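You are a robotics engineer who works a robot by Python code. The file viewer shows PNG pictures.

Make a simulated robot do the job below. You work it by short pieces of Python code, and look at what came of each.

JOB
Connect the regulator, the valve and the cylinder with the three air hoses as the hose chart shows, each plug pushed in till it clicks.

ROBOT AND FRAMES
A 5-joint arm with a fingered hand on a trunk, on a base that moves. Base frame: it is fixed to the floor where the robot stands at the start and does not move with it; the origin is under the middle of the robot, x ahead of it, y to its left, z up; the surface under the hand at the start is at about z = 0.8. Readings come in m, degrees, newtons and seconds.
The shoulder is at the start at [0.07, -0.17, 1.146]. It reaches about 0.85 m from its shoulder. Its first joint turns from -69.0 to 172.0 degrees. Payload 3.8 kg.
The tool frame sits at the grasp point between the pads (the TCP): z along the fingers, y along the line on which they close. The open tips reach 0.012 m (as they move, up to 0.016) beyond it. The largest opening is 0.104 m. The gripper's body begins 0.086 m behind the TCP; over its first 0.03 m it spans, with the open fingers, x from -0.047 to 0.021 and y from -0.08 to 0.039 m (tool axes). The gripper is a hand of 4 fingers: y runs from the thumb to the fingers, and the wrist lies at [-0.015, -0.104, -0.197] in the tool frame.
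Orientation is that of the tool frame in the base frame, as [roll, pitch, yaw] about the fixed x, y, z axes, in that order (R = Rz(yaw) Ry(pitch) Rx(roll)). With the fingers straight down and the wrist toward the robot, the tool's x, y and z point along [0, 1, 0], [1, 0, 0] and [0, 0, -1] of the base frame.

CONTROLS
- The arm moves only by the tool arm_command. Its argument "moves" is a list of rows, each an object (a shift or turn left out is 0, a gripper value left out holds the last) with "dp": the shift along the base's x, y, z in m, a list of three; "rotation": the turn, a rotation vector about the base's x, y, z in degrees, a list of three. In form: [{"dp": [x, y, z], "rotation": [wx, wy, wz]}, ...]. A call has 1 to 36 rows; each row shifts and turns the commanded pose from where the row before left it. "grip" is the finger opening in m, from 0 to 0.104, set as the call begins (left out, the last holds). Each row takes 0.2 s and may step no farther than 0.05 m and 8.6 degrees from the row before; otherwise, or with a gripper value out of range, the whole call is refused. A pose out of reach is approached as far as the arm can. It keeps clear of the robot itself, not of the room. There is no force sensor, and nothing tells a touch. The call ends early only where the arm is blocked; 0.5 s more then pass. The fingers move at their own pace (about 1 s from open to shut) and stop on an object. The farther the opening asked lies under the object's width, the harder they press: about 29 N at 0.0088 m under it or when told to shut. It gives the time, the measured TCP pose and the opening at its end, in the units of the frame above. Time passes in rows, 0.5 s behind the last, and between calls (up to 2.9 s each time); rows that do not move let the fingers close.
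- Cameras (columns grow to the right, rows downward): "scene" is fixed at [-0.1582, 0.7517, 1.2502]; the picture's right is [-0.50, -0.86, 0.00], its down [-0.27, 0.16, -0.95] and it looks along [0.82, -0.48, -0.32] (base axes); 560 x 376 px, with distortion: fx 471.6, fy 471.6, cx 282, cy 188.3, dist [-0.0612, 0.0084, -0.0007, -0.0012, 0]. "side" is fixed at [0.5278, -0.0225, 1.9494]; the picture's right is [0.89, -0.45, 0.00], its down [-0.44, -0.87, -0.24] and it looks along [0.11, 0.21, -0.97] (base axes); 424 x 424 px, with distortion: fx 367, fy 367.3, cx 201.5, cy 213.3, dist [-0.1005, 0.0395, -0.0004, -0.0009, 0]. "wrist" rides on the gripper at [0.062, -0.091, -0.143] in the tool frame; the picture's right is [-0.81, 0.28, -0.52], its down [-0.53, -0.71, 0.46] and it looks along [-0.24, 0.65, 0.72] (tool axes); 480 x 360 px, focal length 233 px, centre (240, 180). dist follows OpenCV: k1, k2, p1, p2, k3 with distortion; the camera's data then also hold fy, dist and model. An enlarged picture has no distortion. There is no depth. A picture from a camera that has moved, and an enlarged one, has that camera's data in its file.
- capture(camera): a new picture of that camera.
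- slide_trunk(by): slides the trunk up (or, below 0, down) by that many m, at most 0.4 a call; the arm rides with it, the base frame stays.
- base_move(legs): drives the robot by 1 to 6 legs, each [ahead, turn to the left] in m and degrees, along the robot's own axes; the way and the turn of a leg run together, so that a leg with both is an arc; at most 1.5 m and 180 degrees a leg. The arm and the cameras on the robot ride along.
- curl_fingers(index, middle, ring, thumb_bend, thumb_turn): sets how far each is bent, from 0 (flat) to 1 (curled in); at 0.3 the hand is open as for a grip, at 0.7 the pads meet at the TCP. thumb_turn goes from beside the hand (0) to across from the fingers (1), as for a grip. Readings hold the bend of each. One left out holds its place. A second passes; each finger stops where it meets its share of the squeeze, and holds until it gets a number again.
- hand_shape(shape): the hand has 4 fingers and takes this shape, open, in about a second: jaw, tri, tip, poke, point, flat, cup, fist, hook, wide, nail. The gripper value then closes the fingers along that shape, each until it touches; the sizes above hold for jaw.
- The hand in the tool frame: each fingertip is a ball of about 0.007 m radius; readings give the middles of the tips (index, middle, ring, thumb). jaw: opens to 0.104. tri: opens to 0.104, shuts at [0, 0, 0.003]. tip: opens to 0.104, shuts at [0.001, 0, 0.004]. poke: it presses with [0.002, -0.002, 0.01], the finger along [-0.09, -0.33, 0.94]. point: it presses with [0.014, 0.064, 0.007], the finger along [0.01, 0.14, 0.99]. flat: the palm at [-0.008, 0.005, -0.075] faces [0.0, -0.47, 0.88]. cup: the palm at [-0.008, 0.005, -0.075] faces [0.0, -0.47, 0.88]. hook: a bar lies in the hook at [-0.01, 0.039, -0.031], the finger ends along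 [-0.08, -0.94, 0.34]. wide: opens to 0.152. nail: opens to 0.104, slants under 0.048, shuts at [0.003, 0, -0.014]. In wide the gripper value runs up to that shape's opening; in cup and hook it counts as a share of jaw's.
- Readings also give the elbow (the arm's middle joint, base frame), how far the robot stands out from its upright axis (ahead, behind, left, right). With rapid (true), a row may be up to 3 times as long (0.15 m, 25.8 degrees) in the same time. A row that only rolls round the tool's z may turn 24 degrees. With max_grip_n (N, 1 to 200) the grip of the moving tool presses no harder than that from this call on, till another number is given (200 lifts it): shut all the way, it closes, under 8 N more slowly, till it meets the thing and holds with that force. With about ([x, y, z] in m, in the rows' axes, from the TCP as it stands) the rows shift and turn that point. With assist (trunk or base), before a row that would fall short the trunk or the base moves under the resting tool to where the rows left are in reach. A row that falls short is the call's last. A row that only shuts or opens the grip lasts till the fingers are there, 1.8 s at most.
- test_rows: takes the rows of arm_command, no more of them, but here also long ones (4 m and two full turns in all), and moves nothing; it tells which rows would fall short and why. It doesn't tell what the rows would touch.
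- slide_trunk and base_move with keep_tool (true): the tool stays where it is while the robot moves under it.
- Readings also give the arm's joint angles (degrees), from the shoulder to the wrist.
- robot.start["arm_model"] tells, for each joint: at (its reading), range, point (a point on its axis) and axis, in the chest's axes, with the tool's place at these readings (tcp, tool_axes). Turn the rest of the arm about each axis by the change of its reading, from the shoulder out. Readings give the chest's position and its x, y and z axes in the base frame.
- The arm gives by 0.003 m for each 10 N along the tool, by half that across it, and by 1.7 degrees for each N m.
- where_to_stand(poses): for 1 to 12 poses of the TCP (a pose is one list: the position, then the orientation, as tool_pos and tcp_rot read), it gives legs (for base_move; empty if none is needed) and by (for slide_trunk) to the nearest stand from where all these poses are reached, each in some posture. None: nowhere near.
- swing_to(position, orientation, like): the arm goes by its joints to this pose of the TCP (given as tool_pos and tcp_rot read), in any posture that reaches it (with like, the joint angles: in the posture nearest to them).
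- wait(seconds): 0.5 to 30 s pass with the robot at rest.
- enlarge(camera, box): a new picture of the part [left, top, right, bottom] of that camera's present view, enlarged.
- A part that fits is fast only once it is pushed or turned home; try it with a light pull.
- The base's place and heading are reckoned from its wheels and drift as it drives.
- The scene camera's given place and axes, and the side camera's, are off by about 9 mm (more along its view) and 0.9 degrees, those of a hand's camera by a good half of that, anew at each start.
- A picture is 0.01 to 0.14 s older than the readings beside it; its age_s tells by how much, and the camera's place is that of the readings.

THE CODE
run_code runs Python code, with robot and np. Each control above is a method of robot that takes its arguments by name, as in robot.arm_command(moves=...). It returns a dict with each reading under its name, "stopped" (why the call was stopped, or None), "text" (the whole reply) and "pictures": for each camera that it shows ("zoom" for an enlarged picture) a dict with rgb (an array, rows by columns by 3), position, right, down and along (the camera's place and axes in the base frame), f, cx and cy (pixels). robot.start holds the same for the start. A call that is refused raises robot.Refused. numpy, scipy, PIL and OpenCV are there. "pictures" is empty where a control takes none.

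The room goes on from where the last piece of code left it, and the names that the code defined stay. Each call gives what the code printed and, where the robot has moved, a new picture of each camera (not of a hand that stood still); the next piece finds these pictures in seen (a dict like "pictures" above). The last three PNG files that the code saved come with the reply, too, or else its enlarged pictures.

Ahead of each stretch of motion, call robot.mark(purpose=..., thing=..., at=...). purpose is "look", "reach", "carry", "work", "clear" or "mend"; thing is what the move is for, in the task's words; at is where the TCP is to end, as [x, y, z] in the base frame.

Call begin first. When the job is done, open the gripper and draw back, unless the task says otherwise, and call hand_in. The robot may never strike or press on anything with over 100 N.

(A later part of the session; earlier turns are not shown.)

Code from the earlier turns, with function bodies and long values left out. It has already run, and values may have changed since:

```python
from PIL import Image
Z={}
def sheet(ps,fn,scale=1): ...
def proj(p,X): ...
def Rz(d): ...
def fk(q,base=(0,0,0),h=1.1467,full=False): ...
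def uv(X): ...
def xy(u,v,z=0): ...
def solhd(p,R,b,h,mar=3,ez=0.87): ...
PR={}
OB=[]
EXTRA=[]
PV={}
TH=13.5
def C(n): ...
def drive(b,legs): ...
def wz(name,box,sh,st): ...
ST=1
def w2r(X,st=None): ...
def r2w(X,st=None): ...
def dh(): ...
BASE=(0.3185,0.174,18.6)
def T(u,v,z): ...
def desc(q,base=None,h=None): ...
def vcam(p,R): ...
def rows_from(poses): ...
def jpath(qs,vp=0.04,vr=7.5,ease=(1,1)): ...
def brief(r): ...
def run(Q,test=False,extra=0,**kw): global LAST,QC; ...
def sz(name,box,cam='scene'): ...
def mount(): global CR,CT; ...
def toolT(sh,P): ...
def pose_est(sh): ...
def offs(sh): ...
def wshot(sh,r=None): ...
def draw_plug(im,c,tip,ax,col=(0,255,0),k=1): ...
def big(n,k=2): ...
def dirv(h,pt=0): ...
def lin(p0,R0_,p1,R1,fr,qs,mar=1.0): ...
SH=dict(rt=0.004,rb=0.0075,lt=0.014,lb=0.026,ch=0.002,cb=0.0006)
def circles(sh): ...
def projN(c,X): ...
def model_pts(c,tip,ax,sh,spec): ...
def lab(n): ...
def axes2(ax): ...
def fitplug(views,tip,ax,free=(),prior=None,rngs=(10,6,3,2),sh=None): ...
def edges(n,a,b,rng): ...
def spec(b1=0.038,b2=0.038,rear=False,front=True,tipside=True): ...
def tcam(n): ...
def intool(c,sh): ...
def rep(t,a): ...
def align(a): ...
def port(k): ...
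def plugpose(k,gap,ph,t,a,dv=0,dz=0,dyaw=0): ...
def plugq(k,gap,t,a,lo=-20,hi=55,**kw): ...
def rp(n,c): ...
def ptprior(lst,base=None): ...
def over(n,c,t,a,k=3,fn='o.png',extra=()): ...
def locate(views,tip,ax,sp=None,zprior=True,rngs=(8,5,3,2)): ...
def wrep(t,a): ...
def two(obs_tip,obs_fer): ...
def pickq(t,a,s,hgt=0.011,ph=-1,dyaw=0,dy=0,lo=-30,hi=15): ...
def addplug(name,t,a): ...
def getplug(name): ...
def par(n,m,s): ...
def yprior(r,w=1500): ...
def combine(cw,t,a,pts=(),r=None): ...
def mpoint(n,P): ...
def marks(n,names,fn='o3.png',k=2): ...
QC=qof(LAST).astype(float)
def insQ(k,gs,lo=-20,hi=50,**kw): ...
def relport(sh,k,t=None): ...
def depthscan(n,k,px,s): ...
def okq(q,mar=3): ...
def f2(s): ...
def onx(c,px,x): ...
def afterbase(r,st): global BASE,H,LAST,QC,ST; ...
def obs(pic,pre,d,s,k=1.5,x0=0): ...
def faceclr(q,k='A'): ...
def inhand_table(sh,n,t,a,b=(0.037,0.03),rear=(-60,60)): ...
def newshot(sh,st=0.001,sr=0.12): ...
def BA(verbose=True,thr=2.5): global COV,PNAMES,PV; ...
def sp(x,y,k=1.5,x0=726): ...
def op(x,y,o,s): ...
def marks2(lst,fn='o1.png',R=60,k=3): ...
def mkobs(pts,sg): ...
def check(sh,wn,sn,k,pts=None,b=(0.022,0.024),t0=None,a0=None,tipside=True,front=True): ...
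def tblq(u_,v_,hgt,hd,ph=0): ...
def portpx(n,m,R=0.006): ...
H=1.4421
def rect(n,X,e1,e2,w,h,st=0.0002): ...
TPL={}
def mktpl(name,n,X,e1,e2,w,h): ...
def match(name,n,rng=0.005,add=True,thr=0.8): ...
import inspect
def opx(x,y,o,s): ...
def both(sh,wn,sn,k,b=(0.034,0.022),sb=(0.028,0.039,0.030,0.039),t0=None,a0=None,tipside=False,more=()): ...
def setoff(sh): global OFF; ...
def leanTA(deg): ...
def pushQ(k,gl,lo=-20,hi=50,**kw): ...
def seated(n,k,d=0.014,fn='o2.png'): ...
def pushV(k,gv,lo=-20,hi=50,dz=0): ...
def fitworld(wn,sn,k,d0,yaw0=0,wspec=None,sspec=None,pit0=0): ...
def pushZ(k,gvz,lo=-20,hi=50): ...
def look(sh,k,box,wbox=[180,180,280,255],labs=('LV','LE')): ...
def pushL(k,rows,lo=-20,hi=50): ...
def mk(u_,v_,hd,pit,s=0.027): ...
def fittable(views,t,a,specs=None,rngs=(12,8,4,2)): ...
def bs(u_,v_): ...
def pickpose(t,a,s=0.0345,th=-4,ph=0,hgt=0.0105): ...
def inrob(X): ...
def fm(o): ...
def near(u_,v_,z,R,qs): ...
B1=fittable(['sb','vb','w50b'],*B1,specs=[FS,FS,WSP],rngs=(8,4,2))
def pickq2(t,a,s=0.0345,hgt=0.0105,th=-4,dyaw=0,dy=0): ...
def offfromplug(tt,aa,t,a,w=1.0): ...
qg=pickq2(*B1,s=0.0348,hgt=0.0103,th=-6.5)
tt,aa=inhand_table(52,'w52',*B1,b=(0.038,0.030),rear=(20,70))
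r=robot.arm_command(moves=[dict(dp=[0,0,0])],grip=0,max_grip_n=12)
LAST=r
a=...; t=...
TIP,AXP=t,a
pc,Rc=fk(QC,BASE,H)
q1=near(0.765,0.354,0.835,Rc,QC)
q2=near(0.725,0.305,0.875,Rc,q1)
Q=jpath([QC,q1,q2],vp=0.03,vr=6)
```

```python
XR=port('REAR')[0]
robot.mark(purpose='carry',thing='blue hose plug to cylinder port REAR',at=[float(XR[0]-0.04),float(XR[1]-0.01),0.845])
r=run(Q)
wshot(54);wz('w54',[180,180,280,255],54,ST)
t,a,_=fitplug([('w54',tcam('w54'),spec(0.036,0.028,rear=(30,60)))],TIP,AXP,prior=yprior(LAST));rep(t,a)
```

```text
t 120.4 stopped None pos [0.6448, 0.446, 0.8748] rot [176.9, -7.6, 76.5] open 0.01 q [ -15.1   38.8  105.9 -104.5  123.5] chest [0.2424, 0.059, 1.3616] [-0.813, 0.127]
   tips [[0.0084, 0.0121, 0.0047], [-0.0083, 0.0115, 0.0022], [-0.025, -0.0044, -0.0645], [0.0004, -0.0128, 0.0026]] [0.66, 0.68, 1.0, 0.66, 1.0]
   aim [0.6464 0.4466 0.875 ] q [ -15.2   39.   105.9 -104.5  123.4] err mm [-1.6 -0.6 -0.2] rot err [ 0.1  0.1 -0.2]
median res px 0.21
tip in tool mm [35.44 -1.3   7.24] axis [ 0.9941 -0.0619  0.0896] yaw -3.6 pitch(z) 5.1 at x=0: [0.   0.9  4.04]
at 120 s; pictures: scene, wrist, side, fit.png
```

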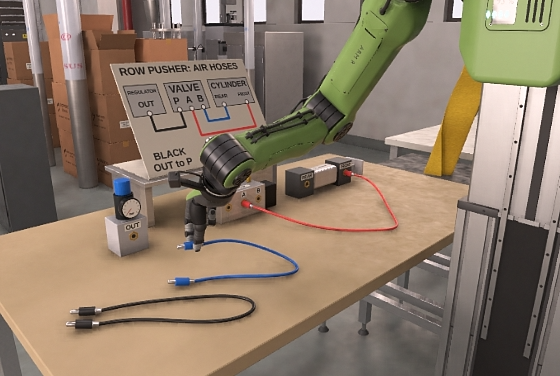

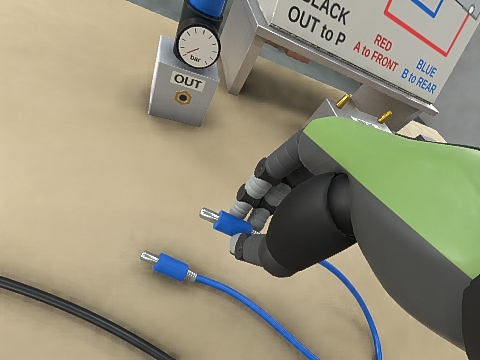

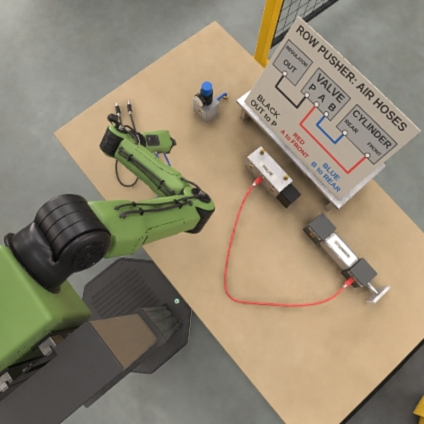

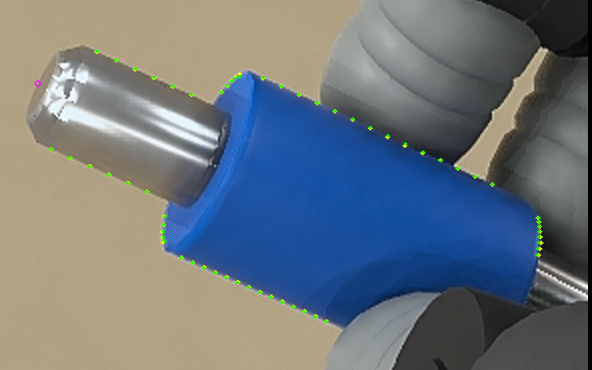

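```python
TIP,AXP=t,a
r=robot.base_move(legs=[[0,-61]]);afterbase(r,5);print(desc(QC))
wshot(55);wz('w55',[180,180,280,255],55,ST);sheet([Z['W55']],'c.png',2)
t,a,_=fitplug([('w55',tcam('w55'),spec(0.036,0.028,rear=(30,60)))],TIP,AXP,prior=yprior(LAST));rep(t,a)
```

```text
t 123.5 stopped None pos [0.7788, -0.0938, 0.8734] rot [176.9, -7.6, 16.9] open 0.01 q [ -15.1   38.8  105.9 -104.5  123.5] chest [0.2423, 0.0589, 1.3616] [-0.814, 0.126]
   tips [[0.0084, 0.0121, 0.0047], [-0.0083, 0.0115, 0.0022], [-0.025, -0.0044, -0.0645], [-0.0001, -0.0101, 0.0015]] [0.66, 0.68, 1.0, 0.66, 1.0]
[0.2423, 0.0585, 41.7] [[0.7464, 0.6655, -0.0002], [-0.6655, 0.7464, 0.0001], [0.0002, 0.0001, 1.0]]
BASE (0.2423, 0.0589, 41.72061347604345) 1.3616 FK-read [ 0.8822 -1.2794  1.2944]
q [ -15.1   38.8  105.9 -104.5  123.5] uvz [ 0.7485 -0.2523  0.8747] head 5.4 th -7.6 phi -3.1
median res px 0.23
tip in tool mm [35.62 -0.82  7.16] axis [ 0.9954 -0.0554  0.0778] yaw -3.2 pitch(z) 4.5 at x=0: [0.   1.16 4.38]
at 124 s; pictures: scene, wrist, side, c.png, fit.png
```

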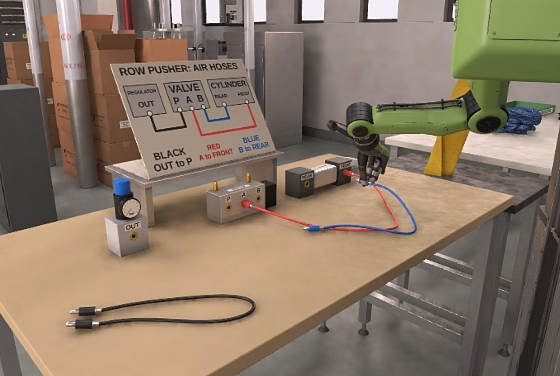

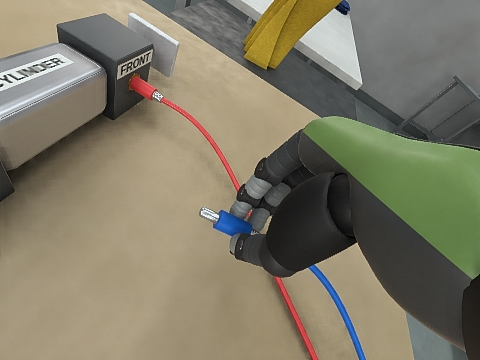

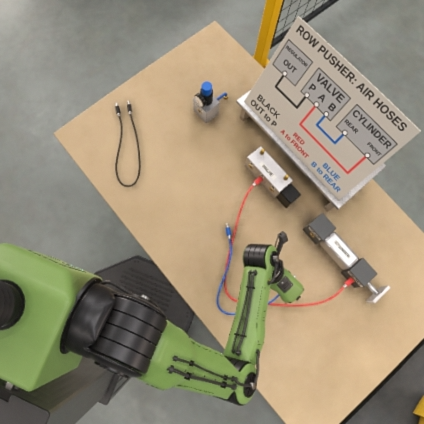

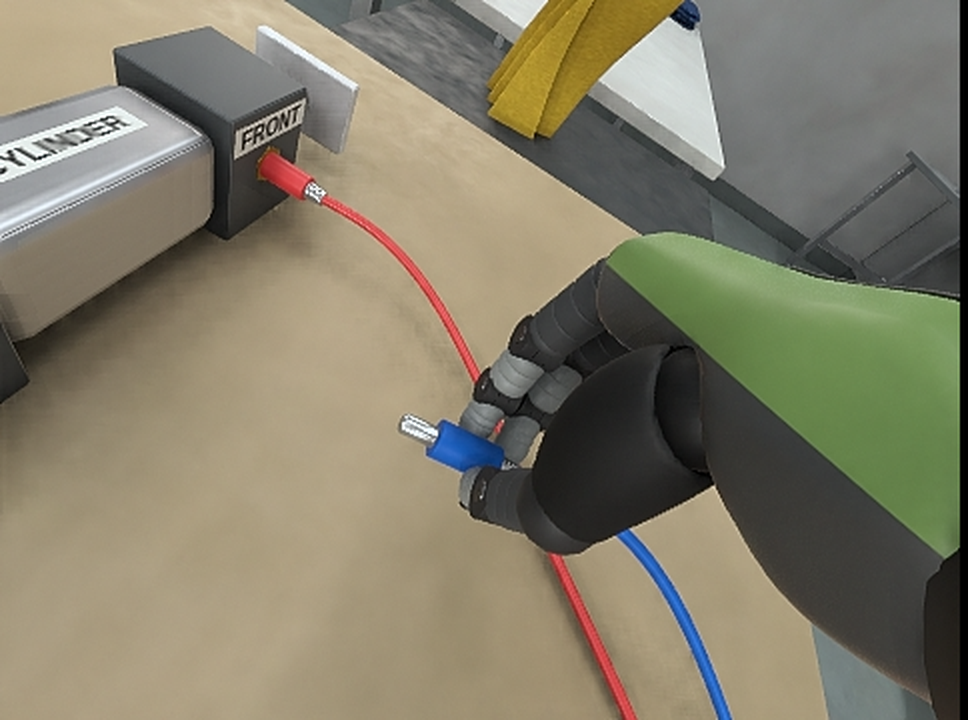

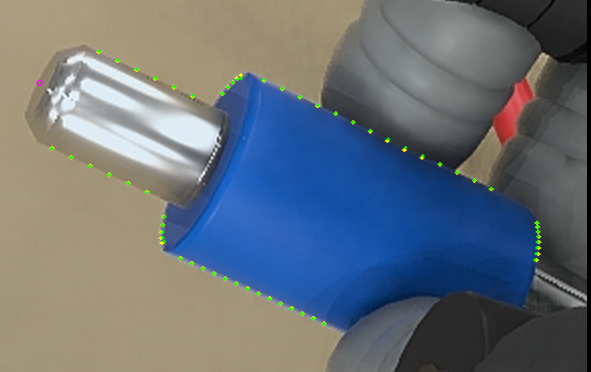

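```python
TIP,AXP=t,a
names=sorted({o[1] for o in OB if o[1].startswith('cyl')});print(names)
wz('w55c',[45,5,185,125],55,ST);marks('w55c',[n for n in names if ':F:' in n],k=2)
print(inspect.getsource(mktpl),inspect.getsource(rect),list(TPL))
```

```text
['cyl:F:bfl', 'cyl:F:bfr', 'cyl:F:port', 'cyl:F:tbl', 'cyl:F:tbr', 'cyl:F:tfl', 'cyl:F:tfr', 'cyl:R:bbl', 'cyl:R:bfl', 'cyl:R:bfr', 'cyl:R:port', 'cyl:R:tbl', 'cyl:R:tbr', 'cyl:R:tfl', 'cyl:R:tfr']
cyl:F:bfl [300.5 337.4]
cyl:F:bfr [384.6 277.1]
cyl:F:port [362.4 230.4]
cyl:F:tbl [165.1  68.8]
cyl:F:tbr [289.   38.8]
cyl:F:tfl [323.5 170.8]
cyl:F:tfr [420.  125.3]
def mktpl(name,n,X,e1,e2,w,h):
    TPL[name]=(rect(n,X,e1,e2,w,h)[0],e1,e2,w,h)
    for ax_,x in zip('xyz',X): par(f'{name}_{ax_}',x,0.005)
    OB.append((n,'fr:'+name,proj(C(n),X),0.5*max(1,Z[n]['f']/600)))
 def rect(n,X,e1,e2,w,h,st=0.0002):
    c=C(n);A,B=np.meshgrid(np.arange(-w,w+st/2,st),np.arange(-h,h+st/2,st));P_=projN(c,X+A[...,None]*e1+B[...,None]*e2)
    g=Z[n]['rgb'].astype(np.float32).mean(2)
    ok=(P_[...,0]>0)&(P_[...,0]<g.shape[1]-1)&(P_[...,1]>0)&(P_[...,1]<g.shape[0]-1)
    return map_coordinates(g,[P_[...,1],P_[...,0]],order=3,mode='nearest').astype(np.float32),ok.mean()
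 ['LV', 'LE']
at 124 s; pictures: o3.png
```

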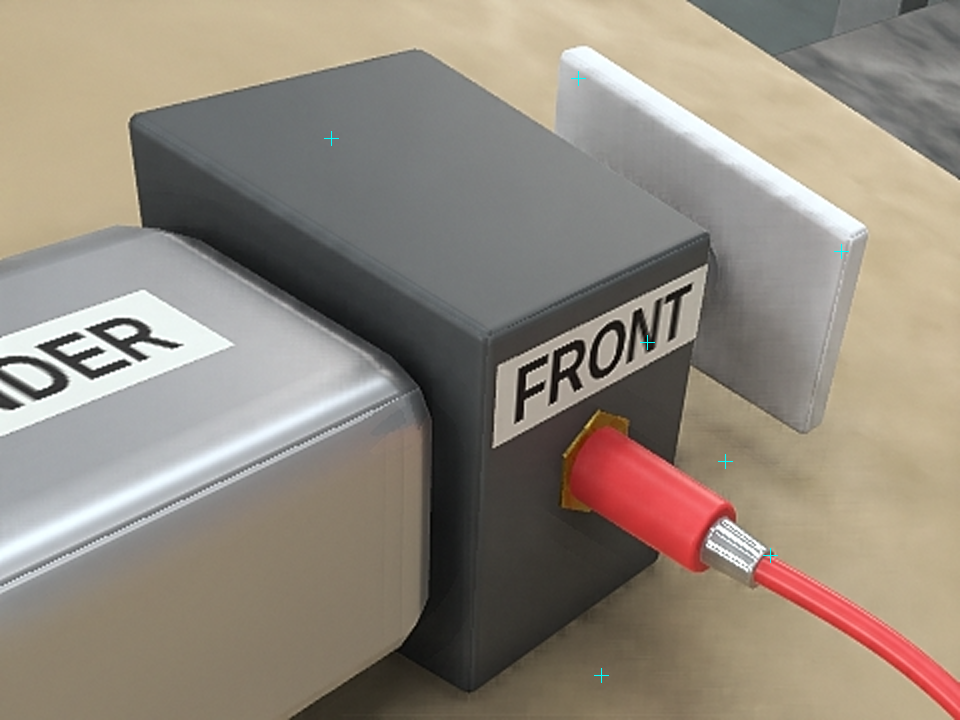

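```python
PR['st5_a']=(PR['st5_a'][0],3.0)+tuple(PR['st5_a'][2:])
obs('w55c','cyl:F:',dict(tbl=(129,116),tbr=(419,46),tfl=(487,335),tfr=(710,231),bfl=(468,694),bfr=(657,560)),1.5,k=2)
BA();BA();print([round(PV[f'st5_{k}'],4) for k in 'xya'],offs(55));print(uv(r2w(np.r_[BASE[:2],0])),BASE[2]+dh()-TH,desc(QC))
OFF=np.zeros(3)
for g in (0.04,0.008,-0.014,-0.028): print(g,desc(plugq('REAR',g,TIP,AXP)))
sz('s55',[345,160,395,194]);over('s55',intool(C('s55'),55),TIP,AXP,fn='o2.png')
```

```text
cost 181.0 n 608
cost 181.0 n 608
[np.float64(0.0018), np.float64(0.0036), np.float64(0.1823)] (array([-0.0009,  0.0009, -0.0009]), array([0.0299, 0.0301, 0.0765]))
[0.252  0.0038 0.    ] 28.402901929835146 q [ -15.1   38.8  105.9 -104.5  123.5] uvz [ 0.7394 -0.2698  0.8747] head 3.5 th -7.6 phi -3.1
0.04 q [   9.1   30.    79.4 -100.2  115.3] uvz [ 0.8323 -0.2121  0.8445] head -3.7 th -4.1 phi 6.1
0.008 q [ 15.3  29.9  70.8 -96.4 112.6] uvz [ 0.8643 -0.2122  0.8445] head -3.8 th -4.0 phi 7.4
-0.014 q [ 19.9  29.9  63.9 -93.2 110.6] uvz [ 0.8863 -0.2123  0.8445] head -3.9 th -3.9 phi 8.6
-0.028 q [ 23.1  29.8  59.  -90.9 109.3] uvz [ 0.9003 -0.2124  0.8445] head -4.0 th -3.9 phi 9.5
overlay origin 47.0 148.66666666666666 scale 3.1779661016949152
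at 124 s; pictures: o2.png
```

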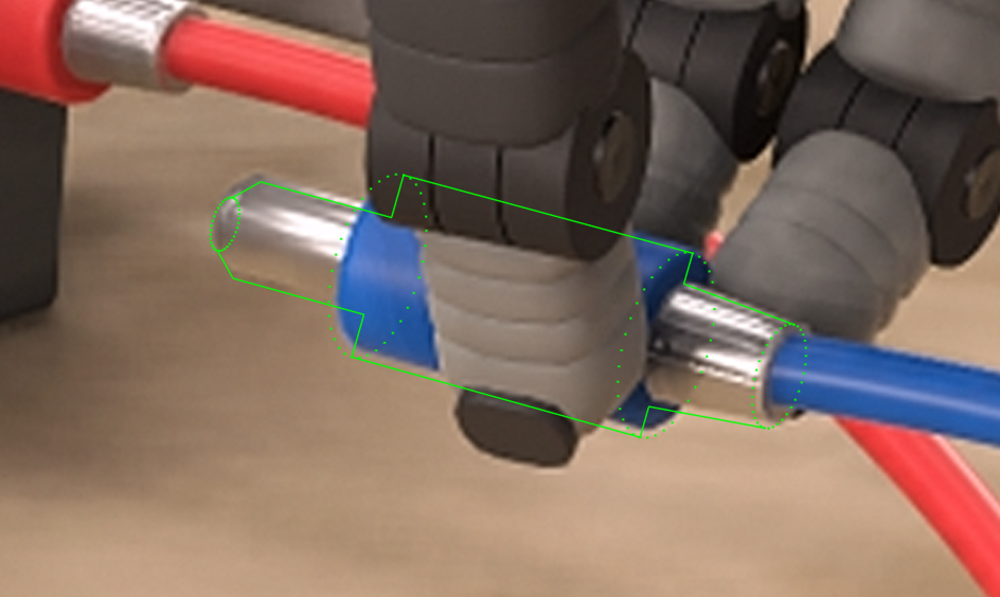

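```python
OFF=np.array([-0.0003,0.0003,-0.0003])
qa=plugq('REAR',0.04,TIP,AXP,dv=-0.004,dz=0.004);qb=plugq('REAR',0.006,TIP,AXP)
Q=jpath([QC,qa,qb],vp=0.03,vr=6)
robot.mark(purpose='carry',thing='blue hose plug to cylinder port REAR',at=[float(v) for v in r2w(fk(qb,BASE,H)[0])])
r=run(Q)
wshot(56);wz('w56',[180,180,280,255],56,ST);p=proj(C('sc_now'),XR);SBR=[int(p[0]-12),int(p[1]-14),int(p[0]+33),int(p[1]+16)];sz('s56',SBR)
wz('w56c',[60,90,260,300],56,ST);marks('w56c',[n for n in names if ':R:' in n],k=2)
t,a=check(56,'w56','s56','REAR',b=(0.036,0.028))
```

```text
t 125.5 stopped None pos [0.8901, -0.0094, 0.8451] rot [-172.4, -3.9, 9.4] open 0.0105 q [ 15.7  30.   70.1 -96.2 112.5] chest [0.2423, 0.0586, 1.3616] [-0.814, 0.126]
   tips [[0.0084, 0.0121, 0.0047], [-0.0083, 0.0115, 0.0022], [-0.025, -0.0044, -0.0645], [-0.0001, -0.0101, 0.0015]] [0.66, 0.68, 1.0, 0.66, 1.0]
   aim [ 0.8902 -0.0101  0.8448] q [ 15.7  30.   70.1 -96.1 112.4] err mm [-0.1  0.7  0.3] rot err [ 0.1  0.1 -0.1]
cyl:R:bbl [113.  232.3]
cyl:R:bfl [242.5 284. ]
cyl:R:bfr [295.1 171.5]
cyl:R:port [292.9 200.2]
cyl:R:tbl [ 82.7 167.3]
cyl:R:tbr [200.1  23.9]
cyl:R:tfl [279.5 251.8]
cyl:R:tfr [344.4 102.6]
median res px 0.27
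tip in tool mm [35.62 -1.3   7.01] axis [ 0.995  -0.0717  0.0696] yaw -4.1 pitch(z) 4.0 at x=0: [0.   1.26 4.52]
tip rel. port (in, left, up) mm [-6.9  0.8  1.7] axis yaw 0.8 pitch 0.6
overlay origin 0.0 10.5 scale 2.0833333333333335
overlay origin 73.0 110.0 scale 2.9791459781529297
at 126 s; pictures: scene, wrist, side, fit.png, o1.png, o2.png
```

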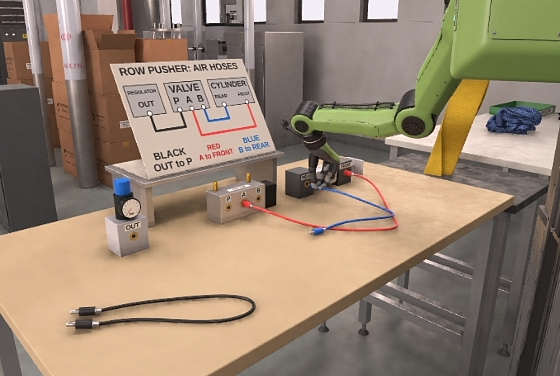

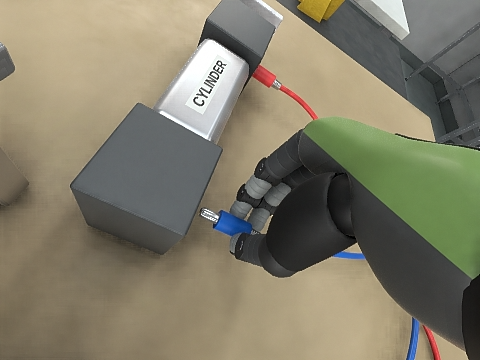

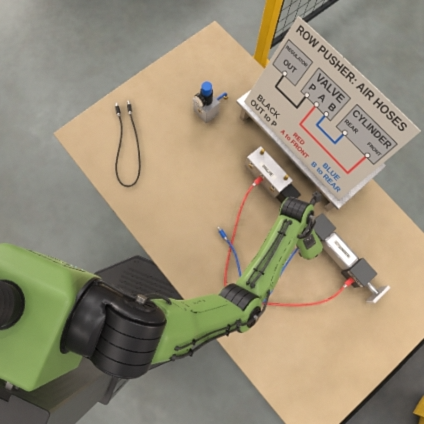

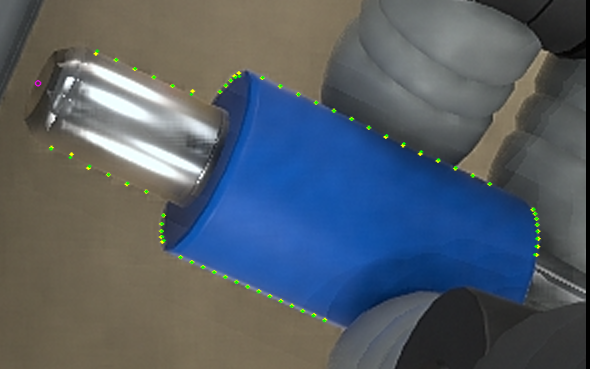

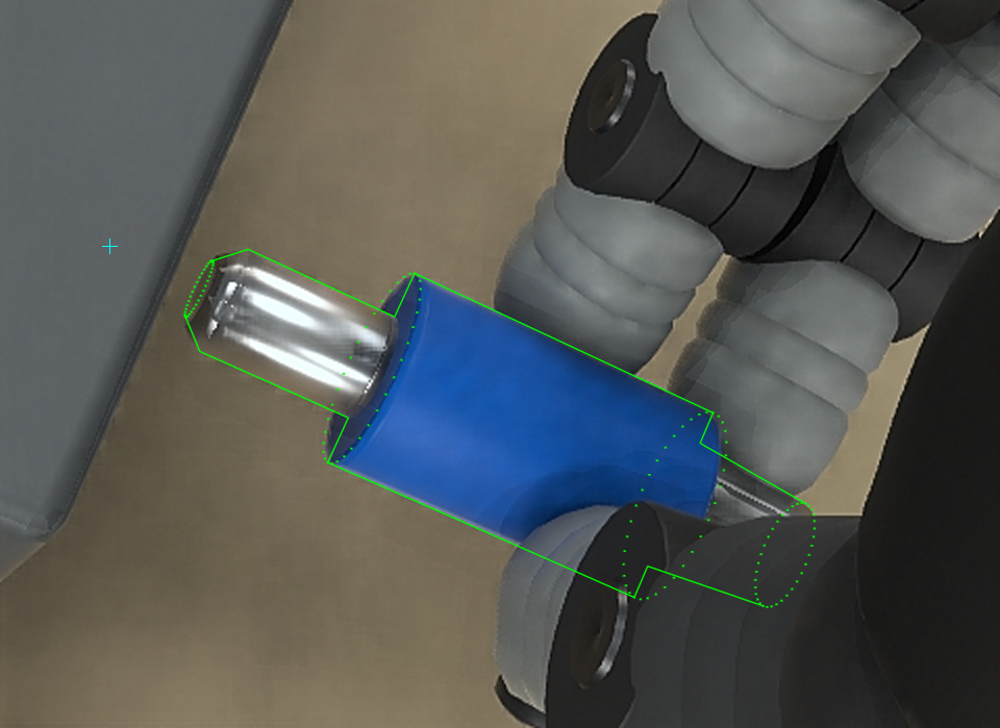

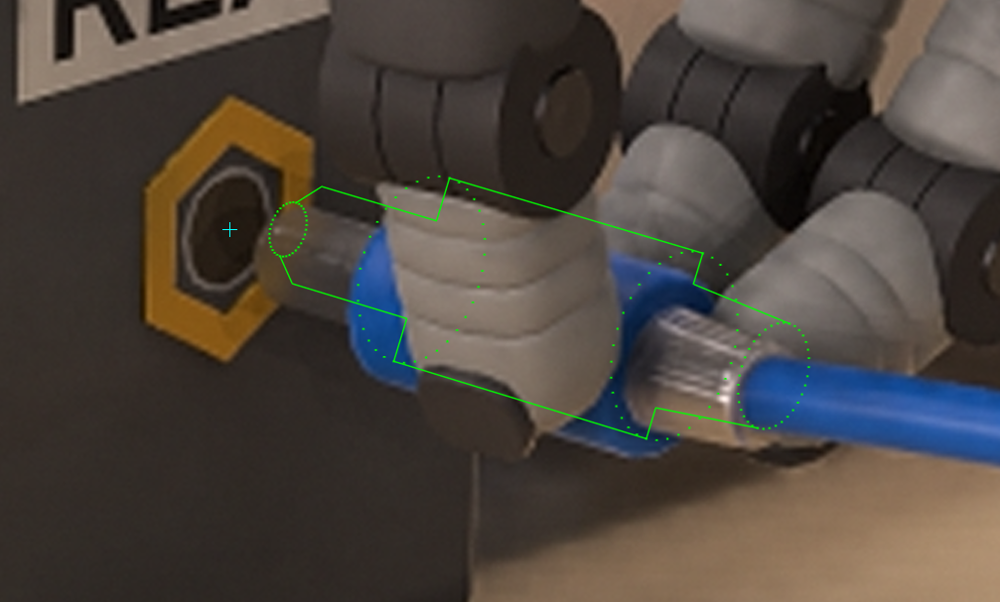

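```python
marks('w56c',[n for n in names if ':R:' in n],k=2);print(Z['w56c']['rgb'].shape)
```

```text
cyl:R:bbl [113.  232.3]
cyl:R:bfl [242.5 284. ]
cyl:R:bfr [295.1 171.5]
cyl:R:port [292.9 200.2]
cyl:R:tbl [ 82.7 167.3]
cyl:R:tbr [200.1  23.9]
cyl:R:tfl [279.5 251.8]
cyl:R:tfr [344.4 102.6]
(360, 480, 3)
at 126 s; pictures: o3.png
```

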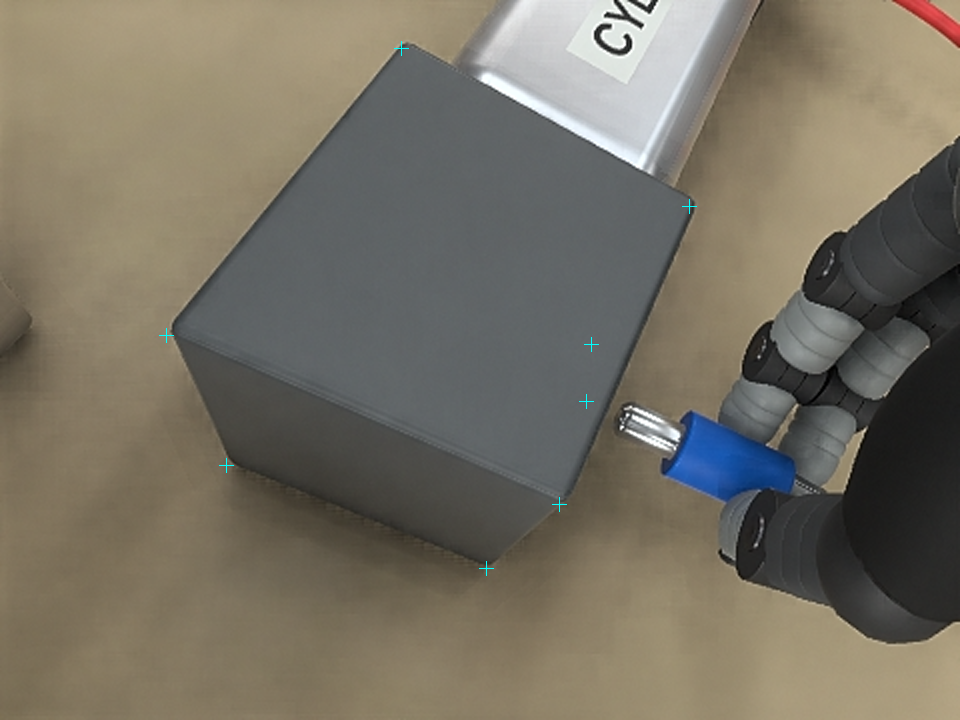

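```python
obs('w56c','cyl:R:',dict(tbl=(170.5,329),tbr=(406,40),tfl=(565,500),tfr=(697,201),bfl=(488,567),bbl=(229,463)),1.0,k=2)
OB.append(('s56','cyl:R:port',portpx('s56','cyl:R:port'),0.7))
BA();print(offs(56))
def both2(sh,wn,sn,k,ws,ss,t0=None,a0=None,rngs=(10,6,3,2)):
    cw=tcam(wn);cs=intool(C(sn),sh)
    t,a,_=fitplug([(wn,cw,ws),(sn,cs,ss)],TIP if t0 is None else t0,AXP if a0 is None else a0,prior=yprior(LAST,700),rngs=rngs);rep(t,a)
    p_,R_=toolT(sh,PV);X,yw=port(k);d=Rz(-yw)@(p_+R_@t-X);aw=Rz(-yw)@R_@a
    print('tip rel. port (in, left, up) mm',(d*1000).round(1),'axis yaw %.1f pitch %.1f'%(np.degrees(np.arctan2(aw[1],aw[0])),np.degrees(np.arcsin(aw[2]))))
    over(sn,cs,t,a,fn='o2.png',extra=[R_.T@(X-p_)]);return t,a
t,a=check(56,'w56','s56','REAR',b=(0.036,0.028))
```

```text
s56 cyl:R:port score 3.40 offset mm 0.4 -0.0 r 4.4 [148.9 186.9]
cost 189.2 n 622
(array([-0.0011,  0.0009,  0.0001]), array([-0.045 ,  0.0417, -0.0224]))
median res px 0.27
tip in tool mm [35.62 -1.27  7.07] axis [ 0.995  -0.0713  0.0699] yaw -4.1 pitch(z) 4.0 at x=0: [0.   1.28 4.57]
tip rel. port (in, left, up) mm [-6.5  1.3  0.5] axis yaw 0.9 pitch 0.5
overlay origin 0.0 6.0 scale 2.0833333333333335
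overlay origin 72.33333333333333 110.0 scale 3.006012024048096
at 126 s; pictures: fit.png, o1.png, o2.png
```

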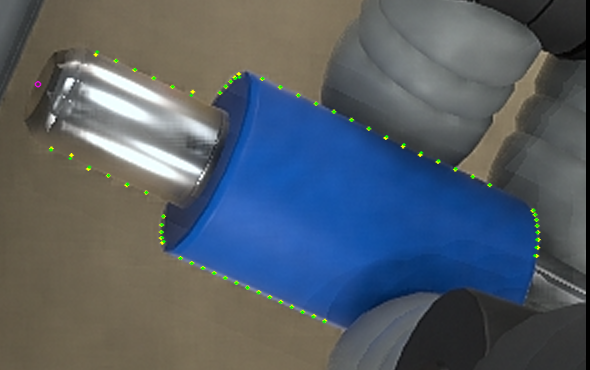

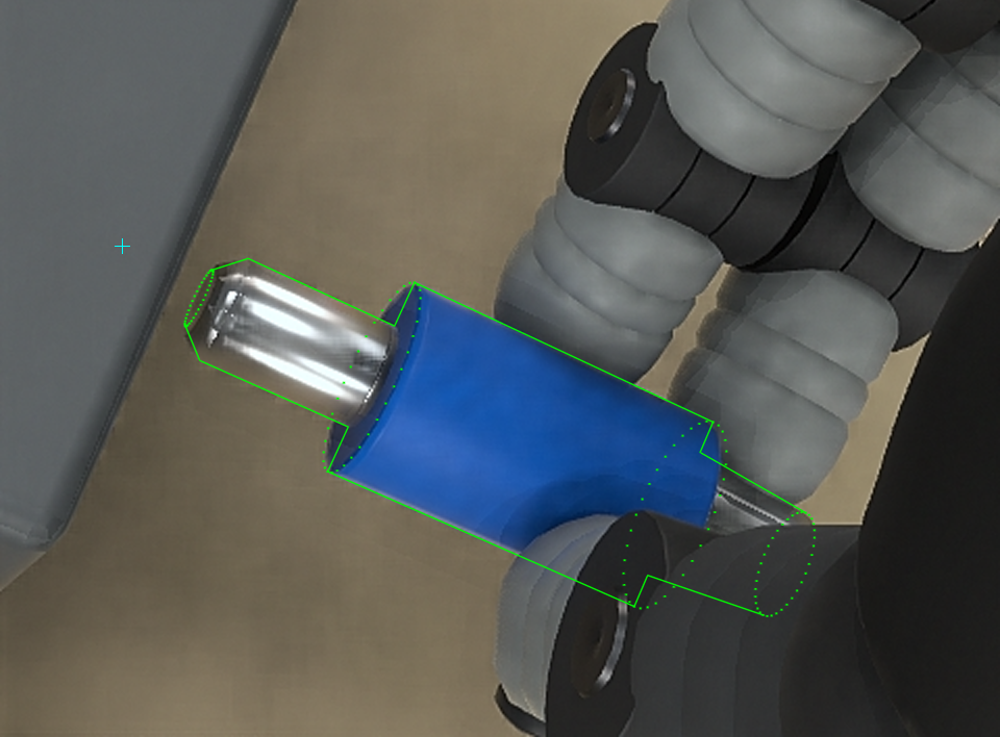

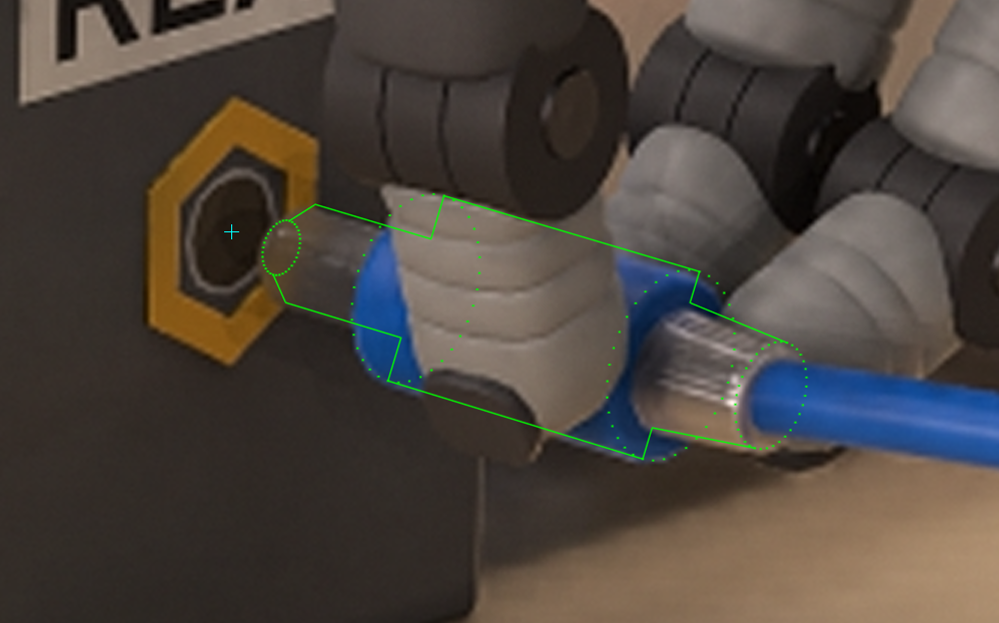

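```python
SSR=[('side','rb',1,0.037,0.039,3),('side','rb',-1,0.036,0.039,3),('arc',3,-70,70,10)]
t,a=both2(56,'w56','s56','REAR',spec(0.036,0.028,rear=(30,70)),SSR,t,a,rngs=(4,3,2))
eu=dirv(PV['cyl_yaw']);ev=dirv(PV['cyl_yaw']+90)
for nm_,m in(('CR1','tfr'),('CR2','tbl'),('CR3','tfl'),('CR4','tbr')): mktpl(nm_,'W56',mpoint('cyl:R:'+m,PV),eu,ev,0.006,0.006)
for nm_,m in(('CR1','tfr'),('CR2','tbl'),('CR3','tfl'),('CR4','tbr')): EXTRA.append(lambda P,n=nm_,m=m:[(P[n+'_z']-mpoint('cyl:R:'+m,P)[2])/0.0003])
BA()
TIP,AXP=t,a;setoff(56);print(relport(56,'REAR'))
q=plugq('REAR',0.0015,TIP,AXP)
r=run(jpath([QC,q],vp=0.004,vr=3))
CL=('CR1','CR2','CR3','CR4');look(57,'REAR',SBR,labs=CL)
t,a=both2(57,'w57','s57','REAR',spec(0.036,0.028,rear=(30,70),tipside=False),SSR,rngs=(6,3,2))
```

```text
median res px 0.41
tip in tool mm [35.62 -1.88  6.05] axis [ 0.9951 -0.0935  0.0328] yaw -5.4 pitch(z) 1.9 at x=0: [0.   1.46 4.88]
tip rel. port (in, left, up) mm [-6.5  1.8  1.6] axis yaw 1.9 pitch 2.8
overlay origin 72.33333333333333 110.0 scale 3.0
cost 189.2 n 634
OFF mm [-1.1  0.9  0.1]
[-6.5  1.8  1.6]
t 126.7 stopped None pos [0.8939, -0.009, 0.845] rot [-172.5, -1.2, 7.7] open 0.0105 q [ 19.4  29.6  65.  -97.3 111.3] chest [0.2423, 0.0585, 1.3616] [-0.814, 0.126]
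   tips [[0.0084, 0.0121, 0.0047], [-0.0083, 0.0115, 0.0022], [-0.025, -0.0044, -0.0645], [-0.0001, -0.0101, 0.0015]] [0.66, 0.68, 1.0, 0.66, 1.0]
   aim [ 0.8954 -0.0098  0.845 ] q [ 19.6  29.6  64.6 -97.2 111.1] err mm [-1.5  0.8 -0. ] rot err [-0.1 -0.   0.1]
W57 CR1 score 0.86 off mm 0.4 -0.5
W57 CR2 score 0.93 off mm 0.2 -0.7
W57 CR3 no match 0.55
W57 CR4 score 0.98 off mm 0.1 -0.9
cost 190.3 n 640
(array([-0.0018,  0.0002, -0.0005]), array([-0.0579, -0.0545, -0.051 ])) [-2.5 -0.5 -0.5]
median res px 0.41
tip in tool mm [35.71 -1.94  5.68] axis [ 0.9955 -0.0901  0.028 ] yaw -5.2 pitch(z) 1.6 at x=0: [0.   1.3  4.68]
tip rel. port (in, left, up) mm [-2.5 -0.5 -0.1] axis yaw -0.3 pitch 0.3
overlay origin 73.33333333333333 111.0 scale 3.1120331950207474
at 127 s; pictures: scene, wrist, side, fit.png, o2.png
```

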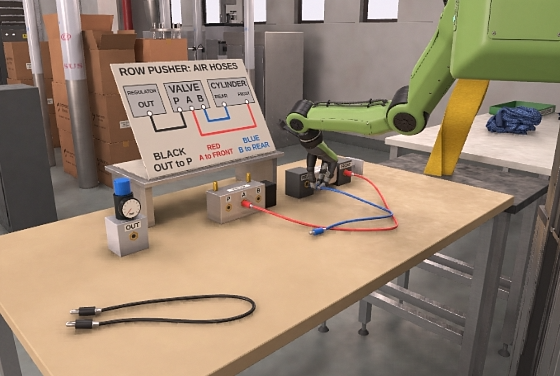

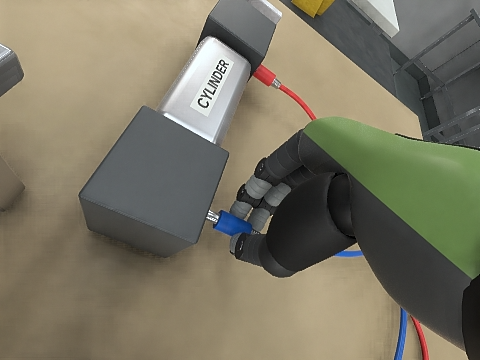

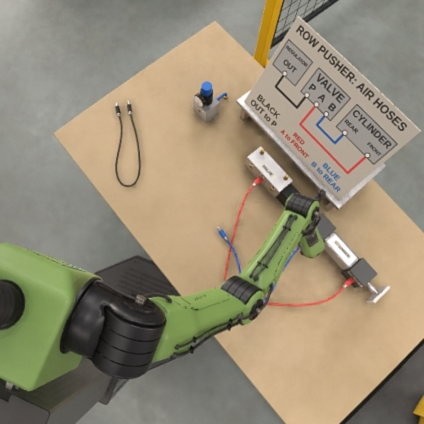

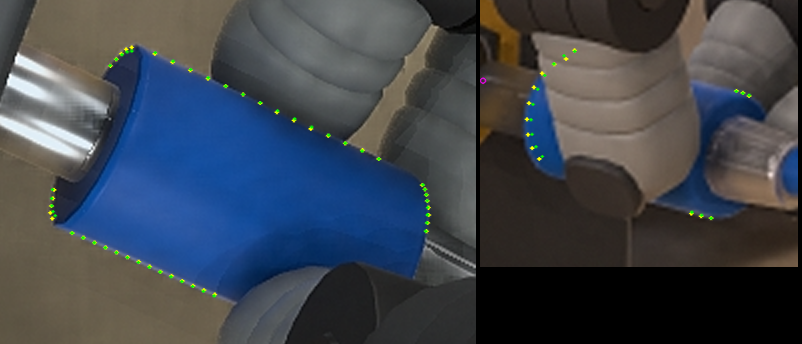

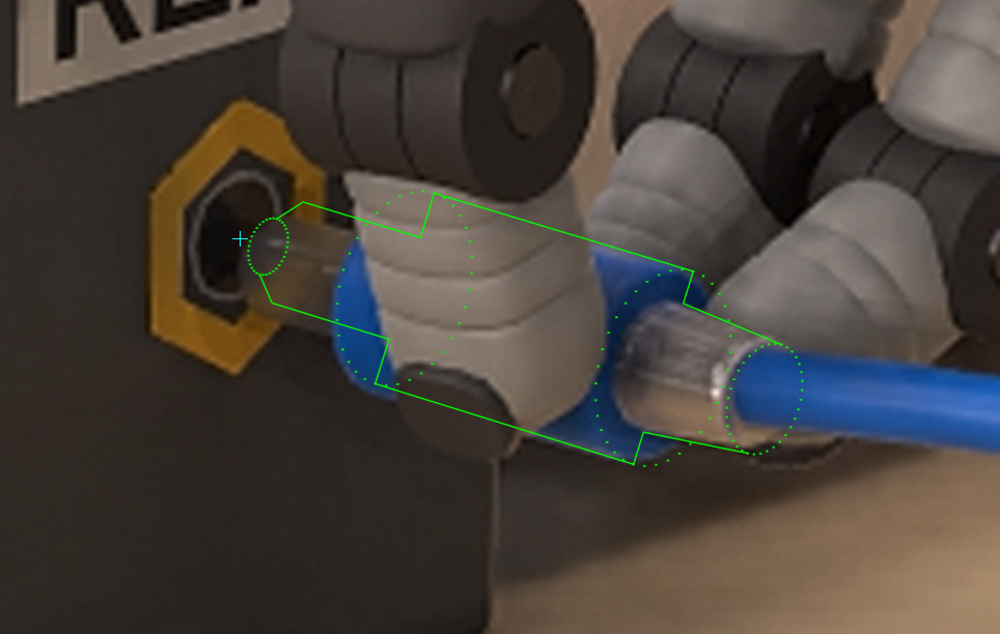

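```python
cs=intool(C('s57'),57)
A_,_=model_pts(cs,t,a,SH,[('arc',3,-70,70,3),('side','rb',1,0.03,0.03,1)]);print(projN(cs,A_))
im=Z['s57']['rgb'].astype(float)[130:270,110:300];im=np.clip((im/140)**0.8*255,0,255).astype(np.uint8);Image.fromarray(im).resize((190*5,140*5),Image.BICUBIC).save('c.png')
```

```text
[[188.6816 227.7204]
 [185.0065 197.8348]
 [204.9015 175.1862]
 [263.1125 188.3151]]
at 127 s; pictures: c.png
```

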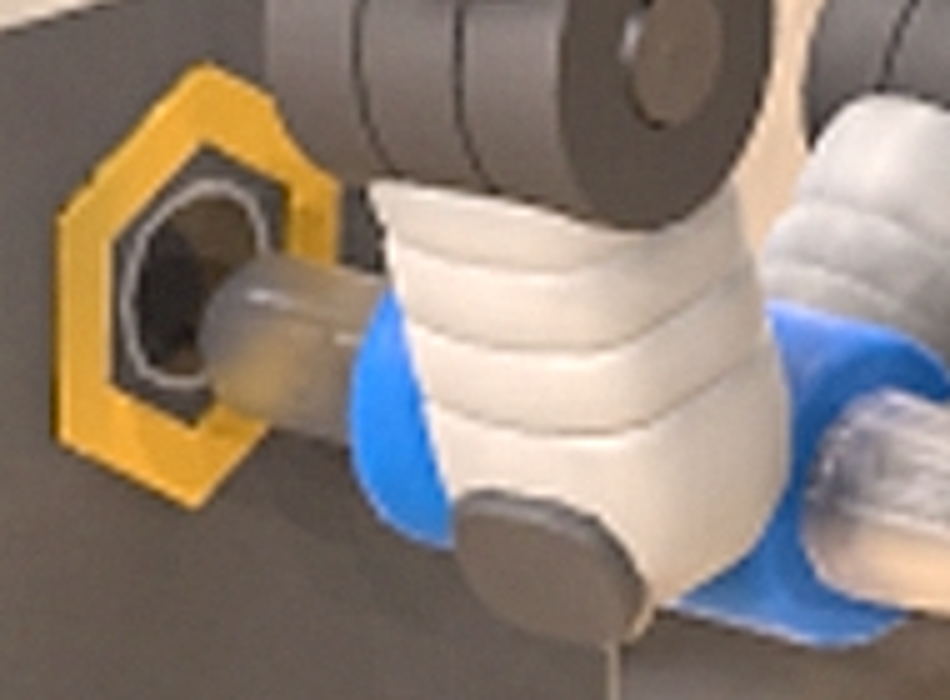

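```python
SSR=[('side','rb',1,0.033,0.039,5),('side','rb',-1,0.034,0.039,5),('arc',3,-88,10,10),('side','rt',1,0.003,0.008,4),('side','rt',-1,0.003,0.008,4)]
t0=np.array([0.0356,-0.0012,0.0074]);a0=np.array([0.994,-0.071,0.08]);a0/=np.linalg.norm(a0)
t,a=both2(57,'w57','s57','REAR',spec(0.036,0.028,rear=(30,70),tipside=False),SSR,t0,a0,rngs=(4,3,2))
```

```text
median res px 0.37
tip in tool mm [35.57 -1.1   7.32] axis [ 0.9951 -0.0697  0.0708] yaw -4.0 pitch(z) 4.1 at x=0: [0.   1.39 4.79]
tip rel. port (in, left, up) mm [-2.6 -1.1 -1.9] axis yaw -1.1 pitch -2.3
overlay origin 73.66666666666667 111.0 scale 3.115264797507788
at 127 s; pictures: fit.png, o2.png
```

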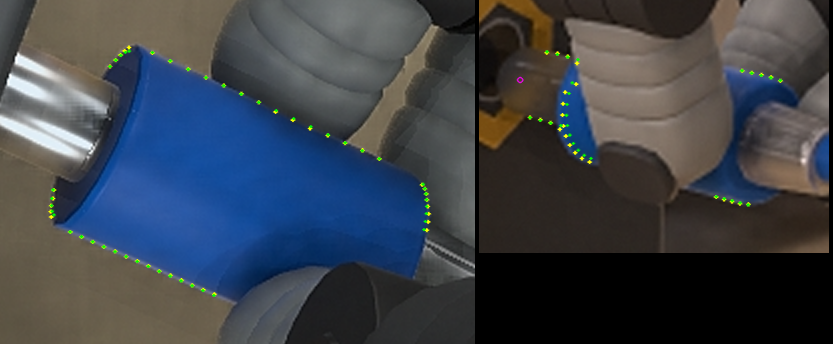

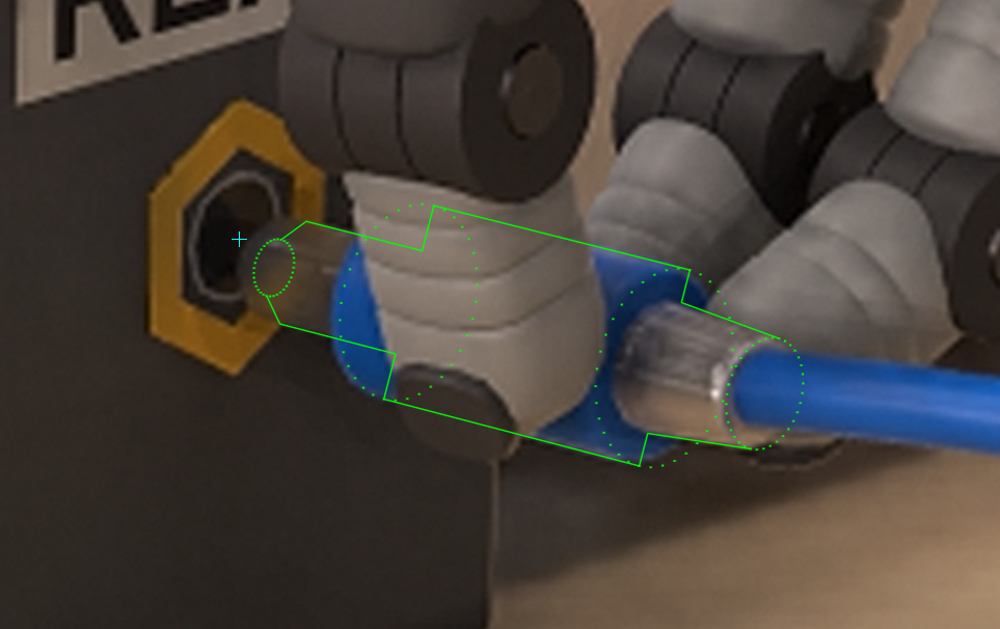

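```python
TIP,AXP=t,a;setoff(57);OFF=OFF+xy(0.0004,0.0004,0)
Q=insQ('REAR',[0.0022,0.002,0.0005,-0.0012,-0.003])
for q in Q: print(desc(q))
robot.mark(purpose='work',thing='blue hose plug into cylinder port REAR',at=[float(v) for v in r2w(fk(plugq('REAR',-0.014,TIP,AXP),BASE,H)[0])])
r=run(Q)
look(58,'REAR',SBR,labs=CL)
SSR=[('side','rb',1,0.033,0.039,5),('side','rb',-1,0.034,0.039,5),('arc',3,-88,0,10)]
t,a=both2(58,'w58','s58','REAR',spec(0.036,0.028,rear=(30,70),tipside=False,front=False),SSR,rngs=(4,3,2))
```

```text
OFF mm [-1.8  0.1 -0.5]
q [ 19.6  29.6  64.6 -97.2 111.1] uvz [ 0.8719 -0.2128  0.845 ] head -5.7 th -1.2 phi 7.6
q [ 17.3  29.9  67.9 -96.  112.1] uvz [ 0.8716 -0.213   0.8454] head -4.6 th -3.5 phi 7.6
q [ 17.3  29.9  67.8 -96.  112.1] uvz [ 0.8718 -0.213   0.8454] head -4.6 th -3.5 phi 7.6
q [ 17.7  29.9  67.4 -95.8 112. ] uvz [ 0.8733 -0.213   0.8454] head -4.6 th -3.5 phi 7.7
q [ 18.   29.9  66.8 -95.5 111.8] uvz [ 0.875  -0.213   0.8455] head -4.6 th -3.5 phi 7.8
q [ 18.4  29.9  66.3 -95.3 111.7] uvz [ 0.8768 -0.213   0.8455] head -4.6 th -3.5 phi 7.9
t 128.1 stopped None pos [0.8979, -0.0071, 0.8451] rot [-172.1, -3.2, 8.6] open 0.0105 q [ 18.4  29.9  66.4 -95.6 111.7] chest [0.2424, 0.0585, 1.3616] [-0.814, 0.126]
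   tips [[0.0084, 0.0121, 0.0047], [-0.0083, 0.0115, 0.0022], [-0.025, -0.0044, -0.0645], [-0.0001, -0.0101, 0.0015]] [0.66, 0.68, 1.0, 0.66, 1.0]
   aim [ 0.9002 -0.0088  0.8455] q [ 18.4  29.9  66.3 -95.3 111.7] err mm [-2.3  1.7 -0.4] rot err [-0.1  0.3 -0. ]
W58 CR1 score 0.91 off mm 0.6 1.1
W58 CR2 score 0.93 off mm 0.8 1.5
W58 CR3 no match 0.73
W58 CR4 score 0.99 off mm 0.8 1.1
cost 193.2 n 646
(array([-0.0018,  0.0009, -0.0001]), array([-0.1335,  0.2266, -0.0551])) [ 2.5 -0.3  0.2]
median res px 0.34
tip in tool mm [35.39 -0.85  7.19] axis [ 0.9959 -0.0697  0.0577] yaw -4.0 pitch(z) 3.3 at x=0: [0.   1.63 5.14]
tip rel. port (in, left, up) mm [ 2.3 -0.5  0.3] axis yaw -0.2 pitch 0.5
overlay origin 67.66666666666667 106.33333333333333 scale 3.215434083601286
at 128 s; pictures: scene, wrist, side, fit.png, o2.png
```

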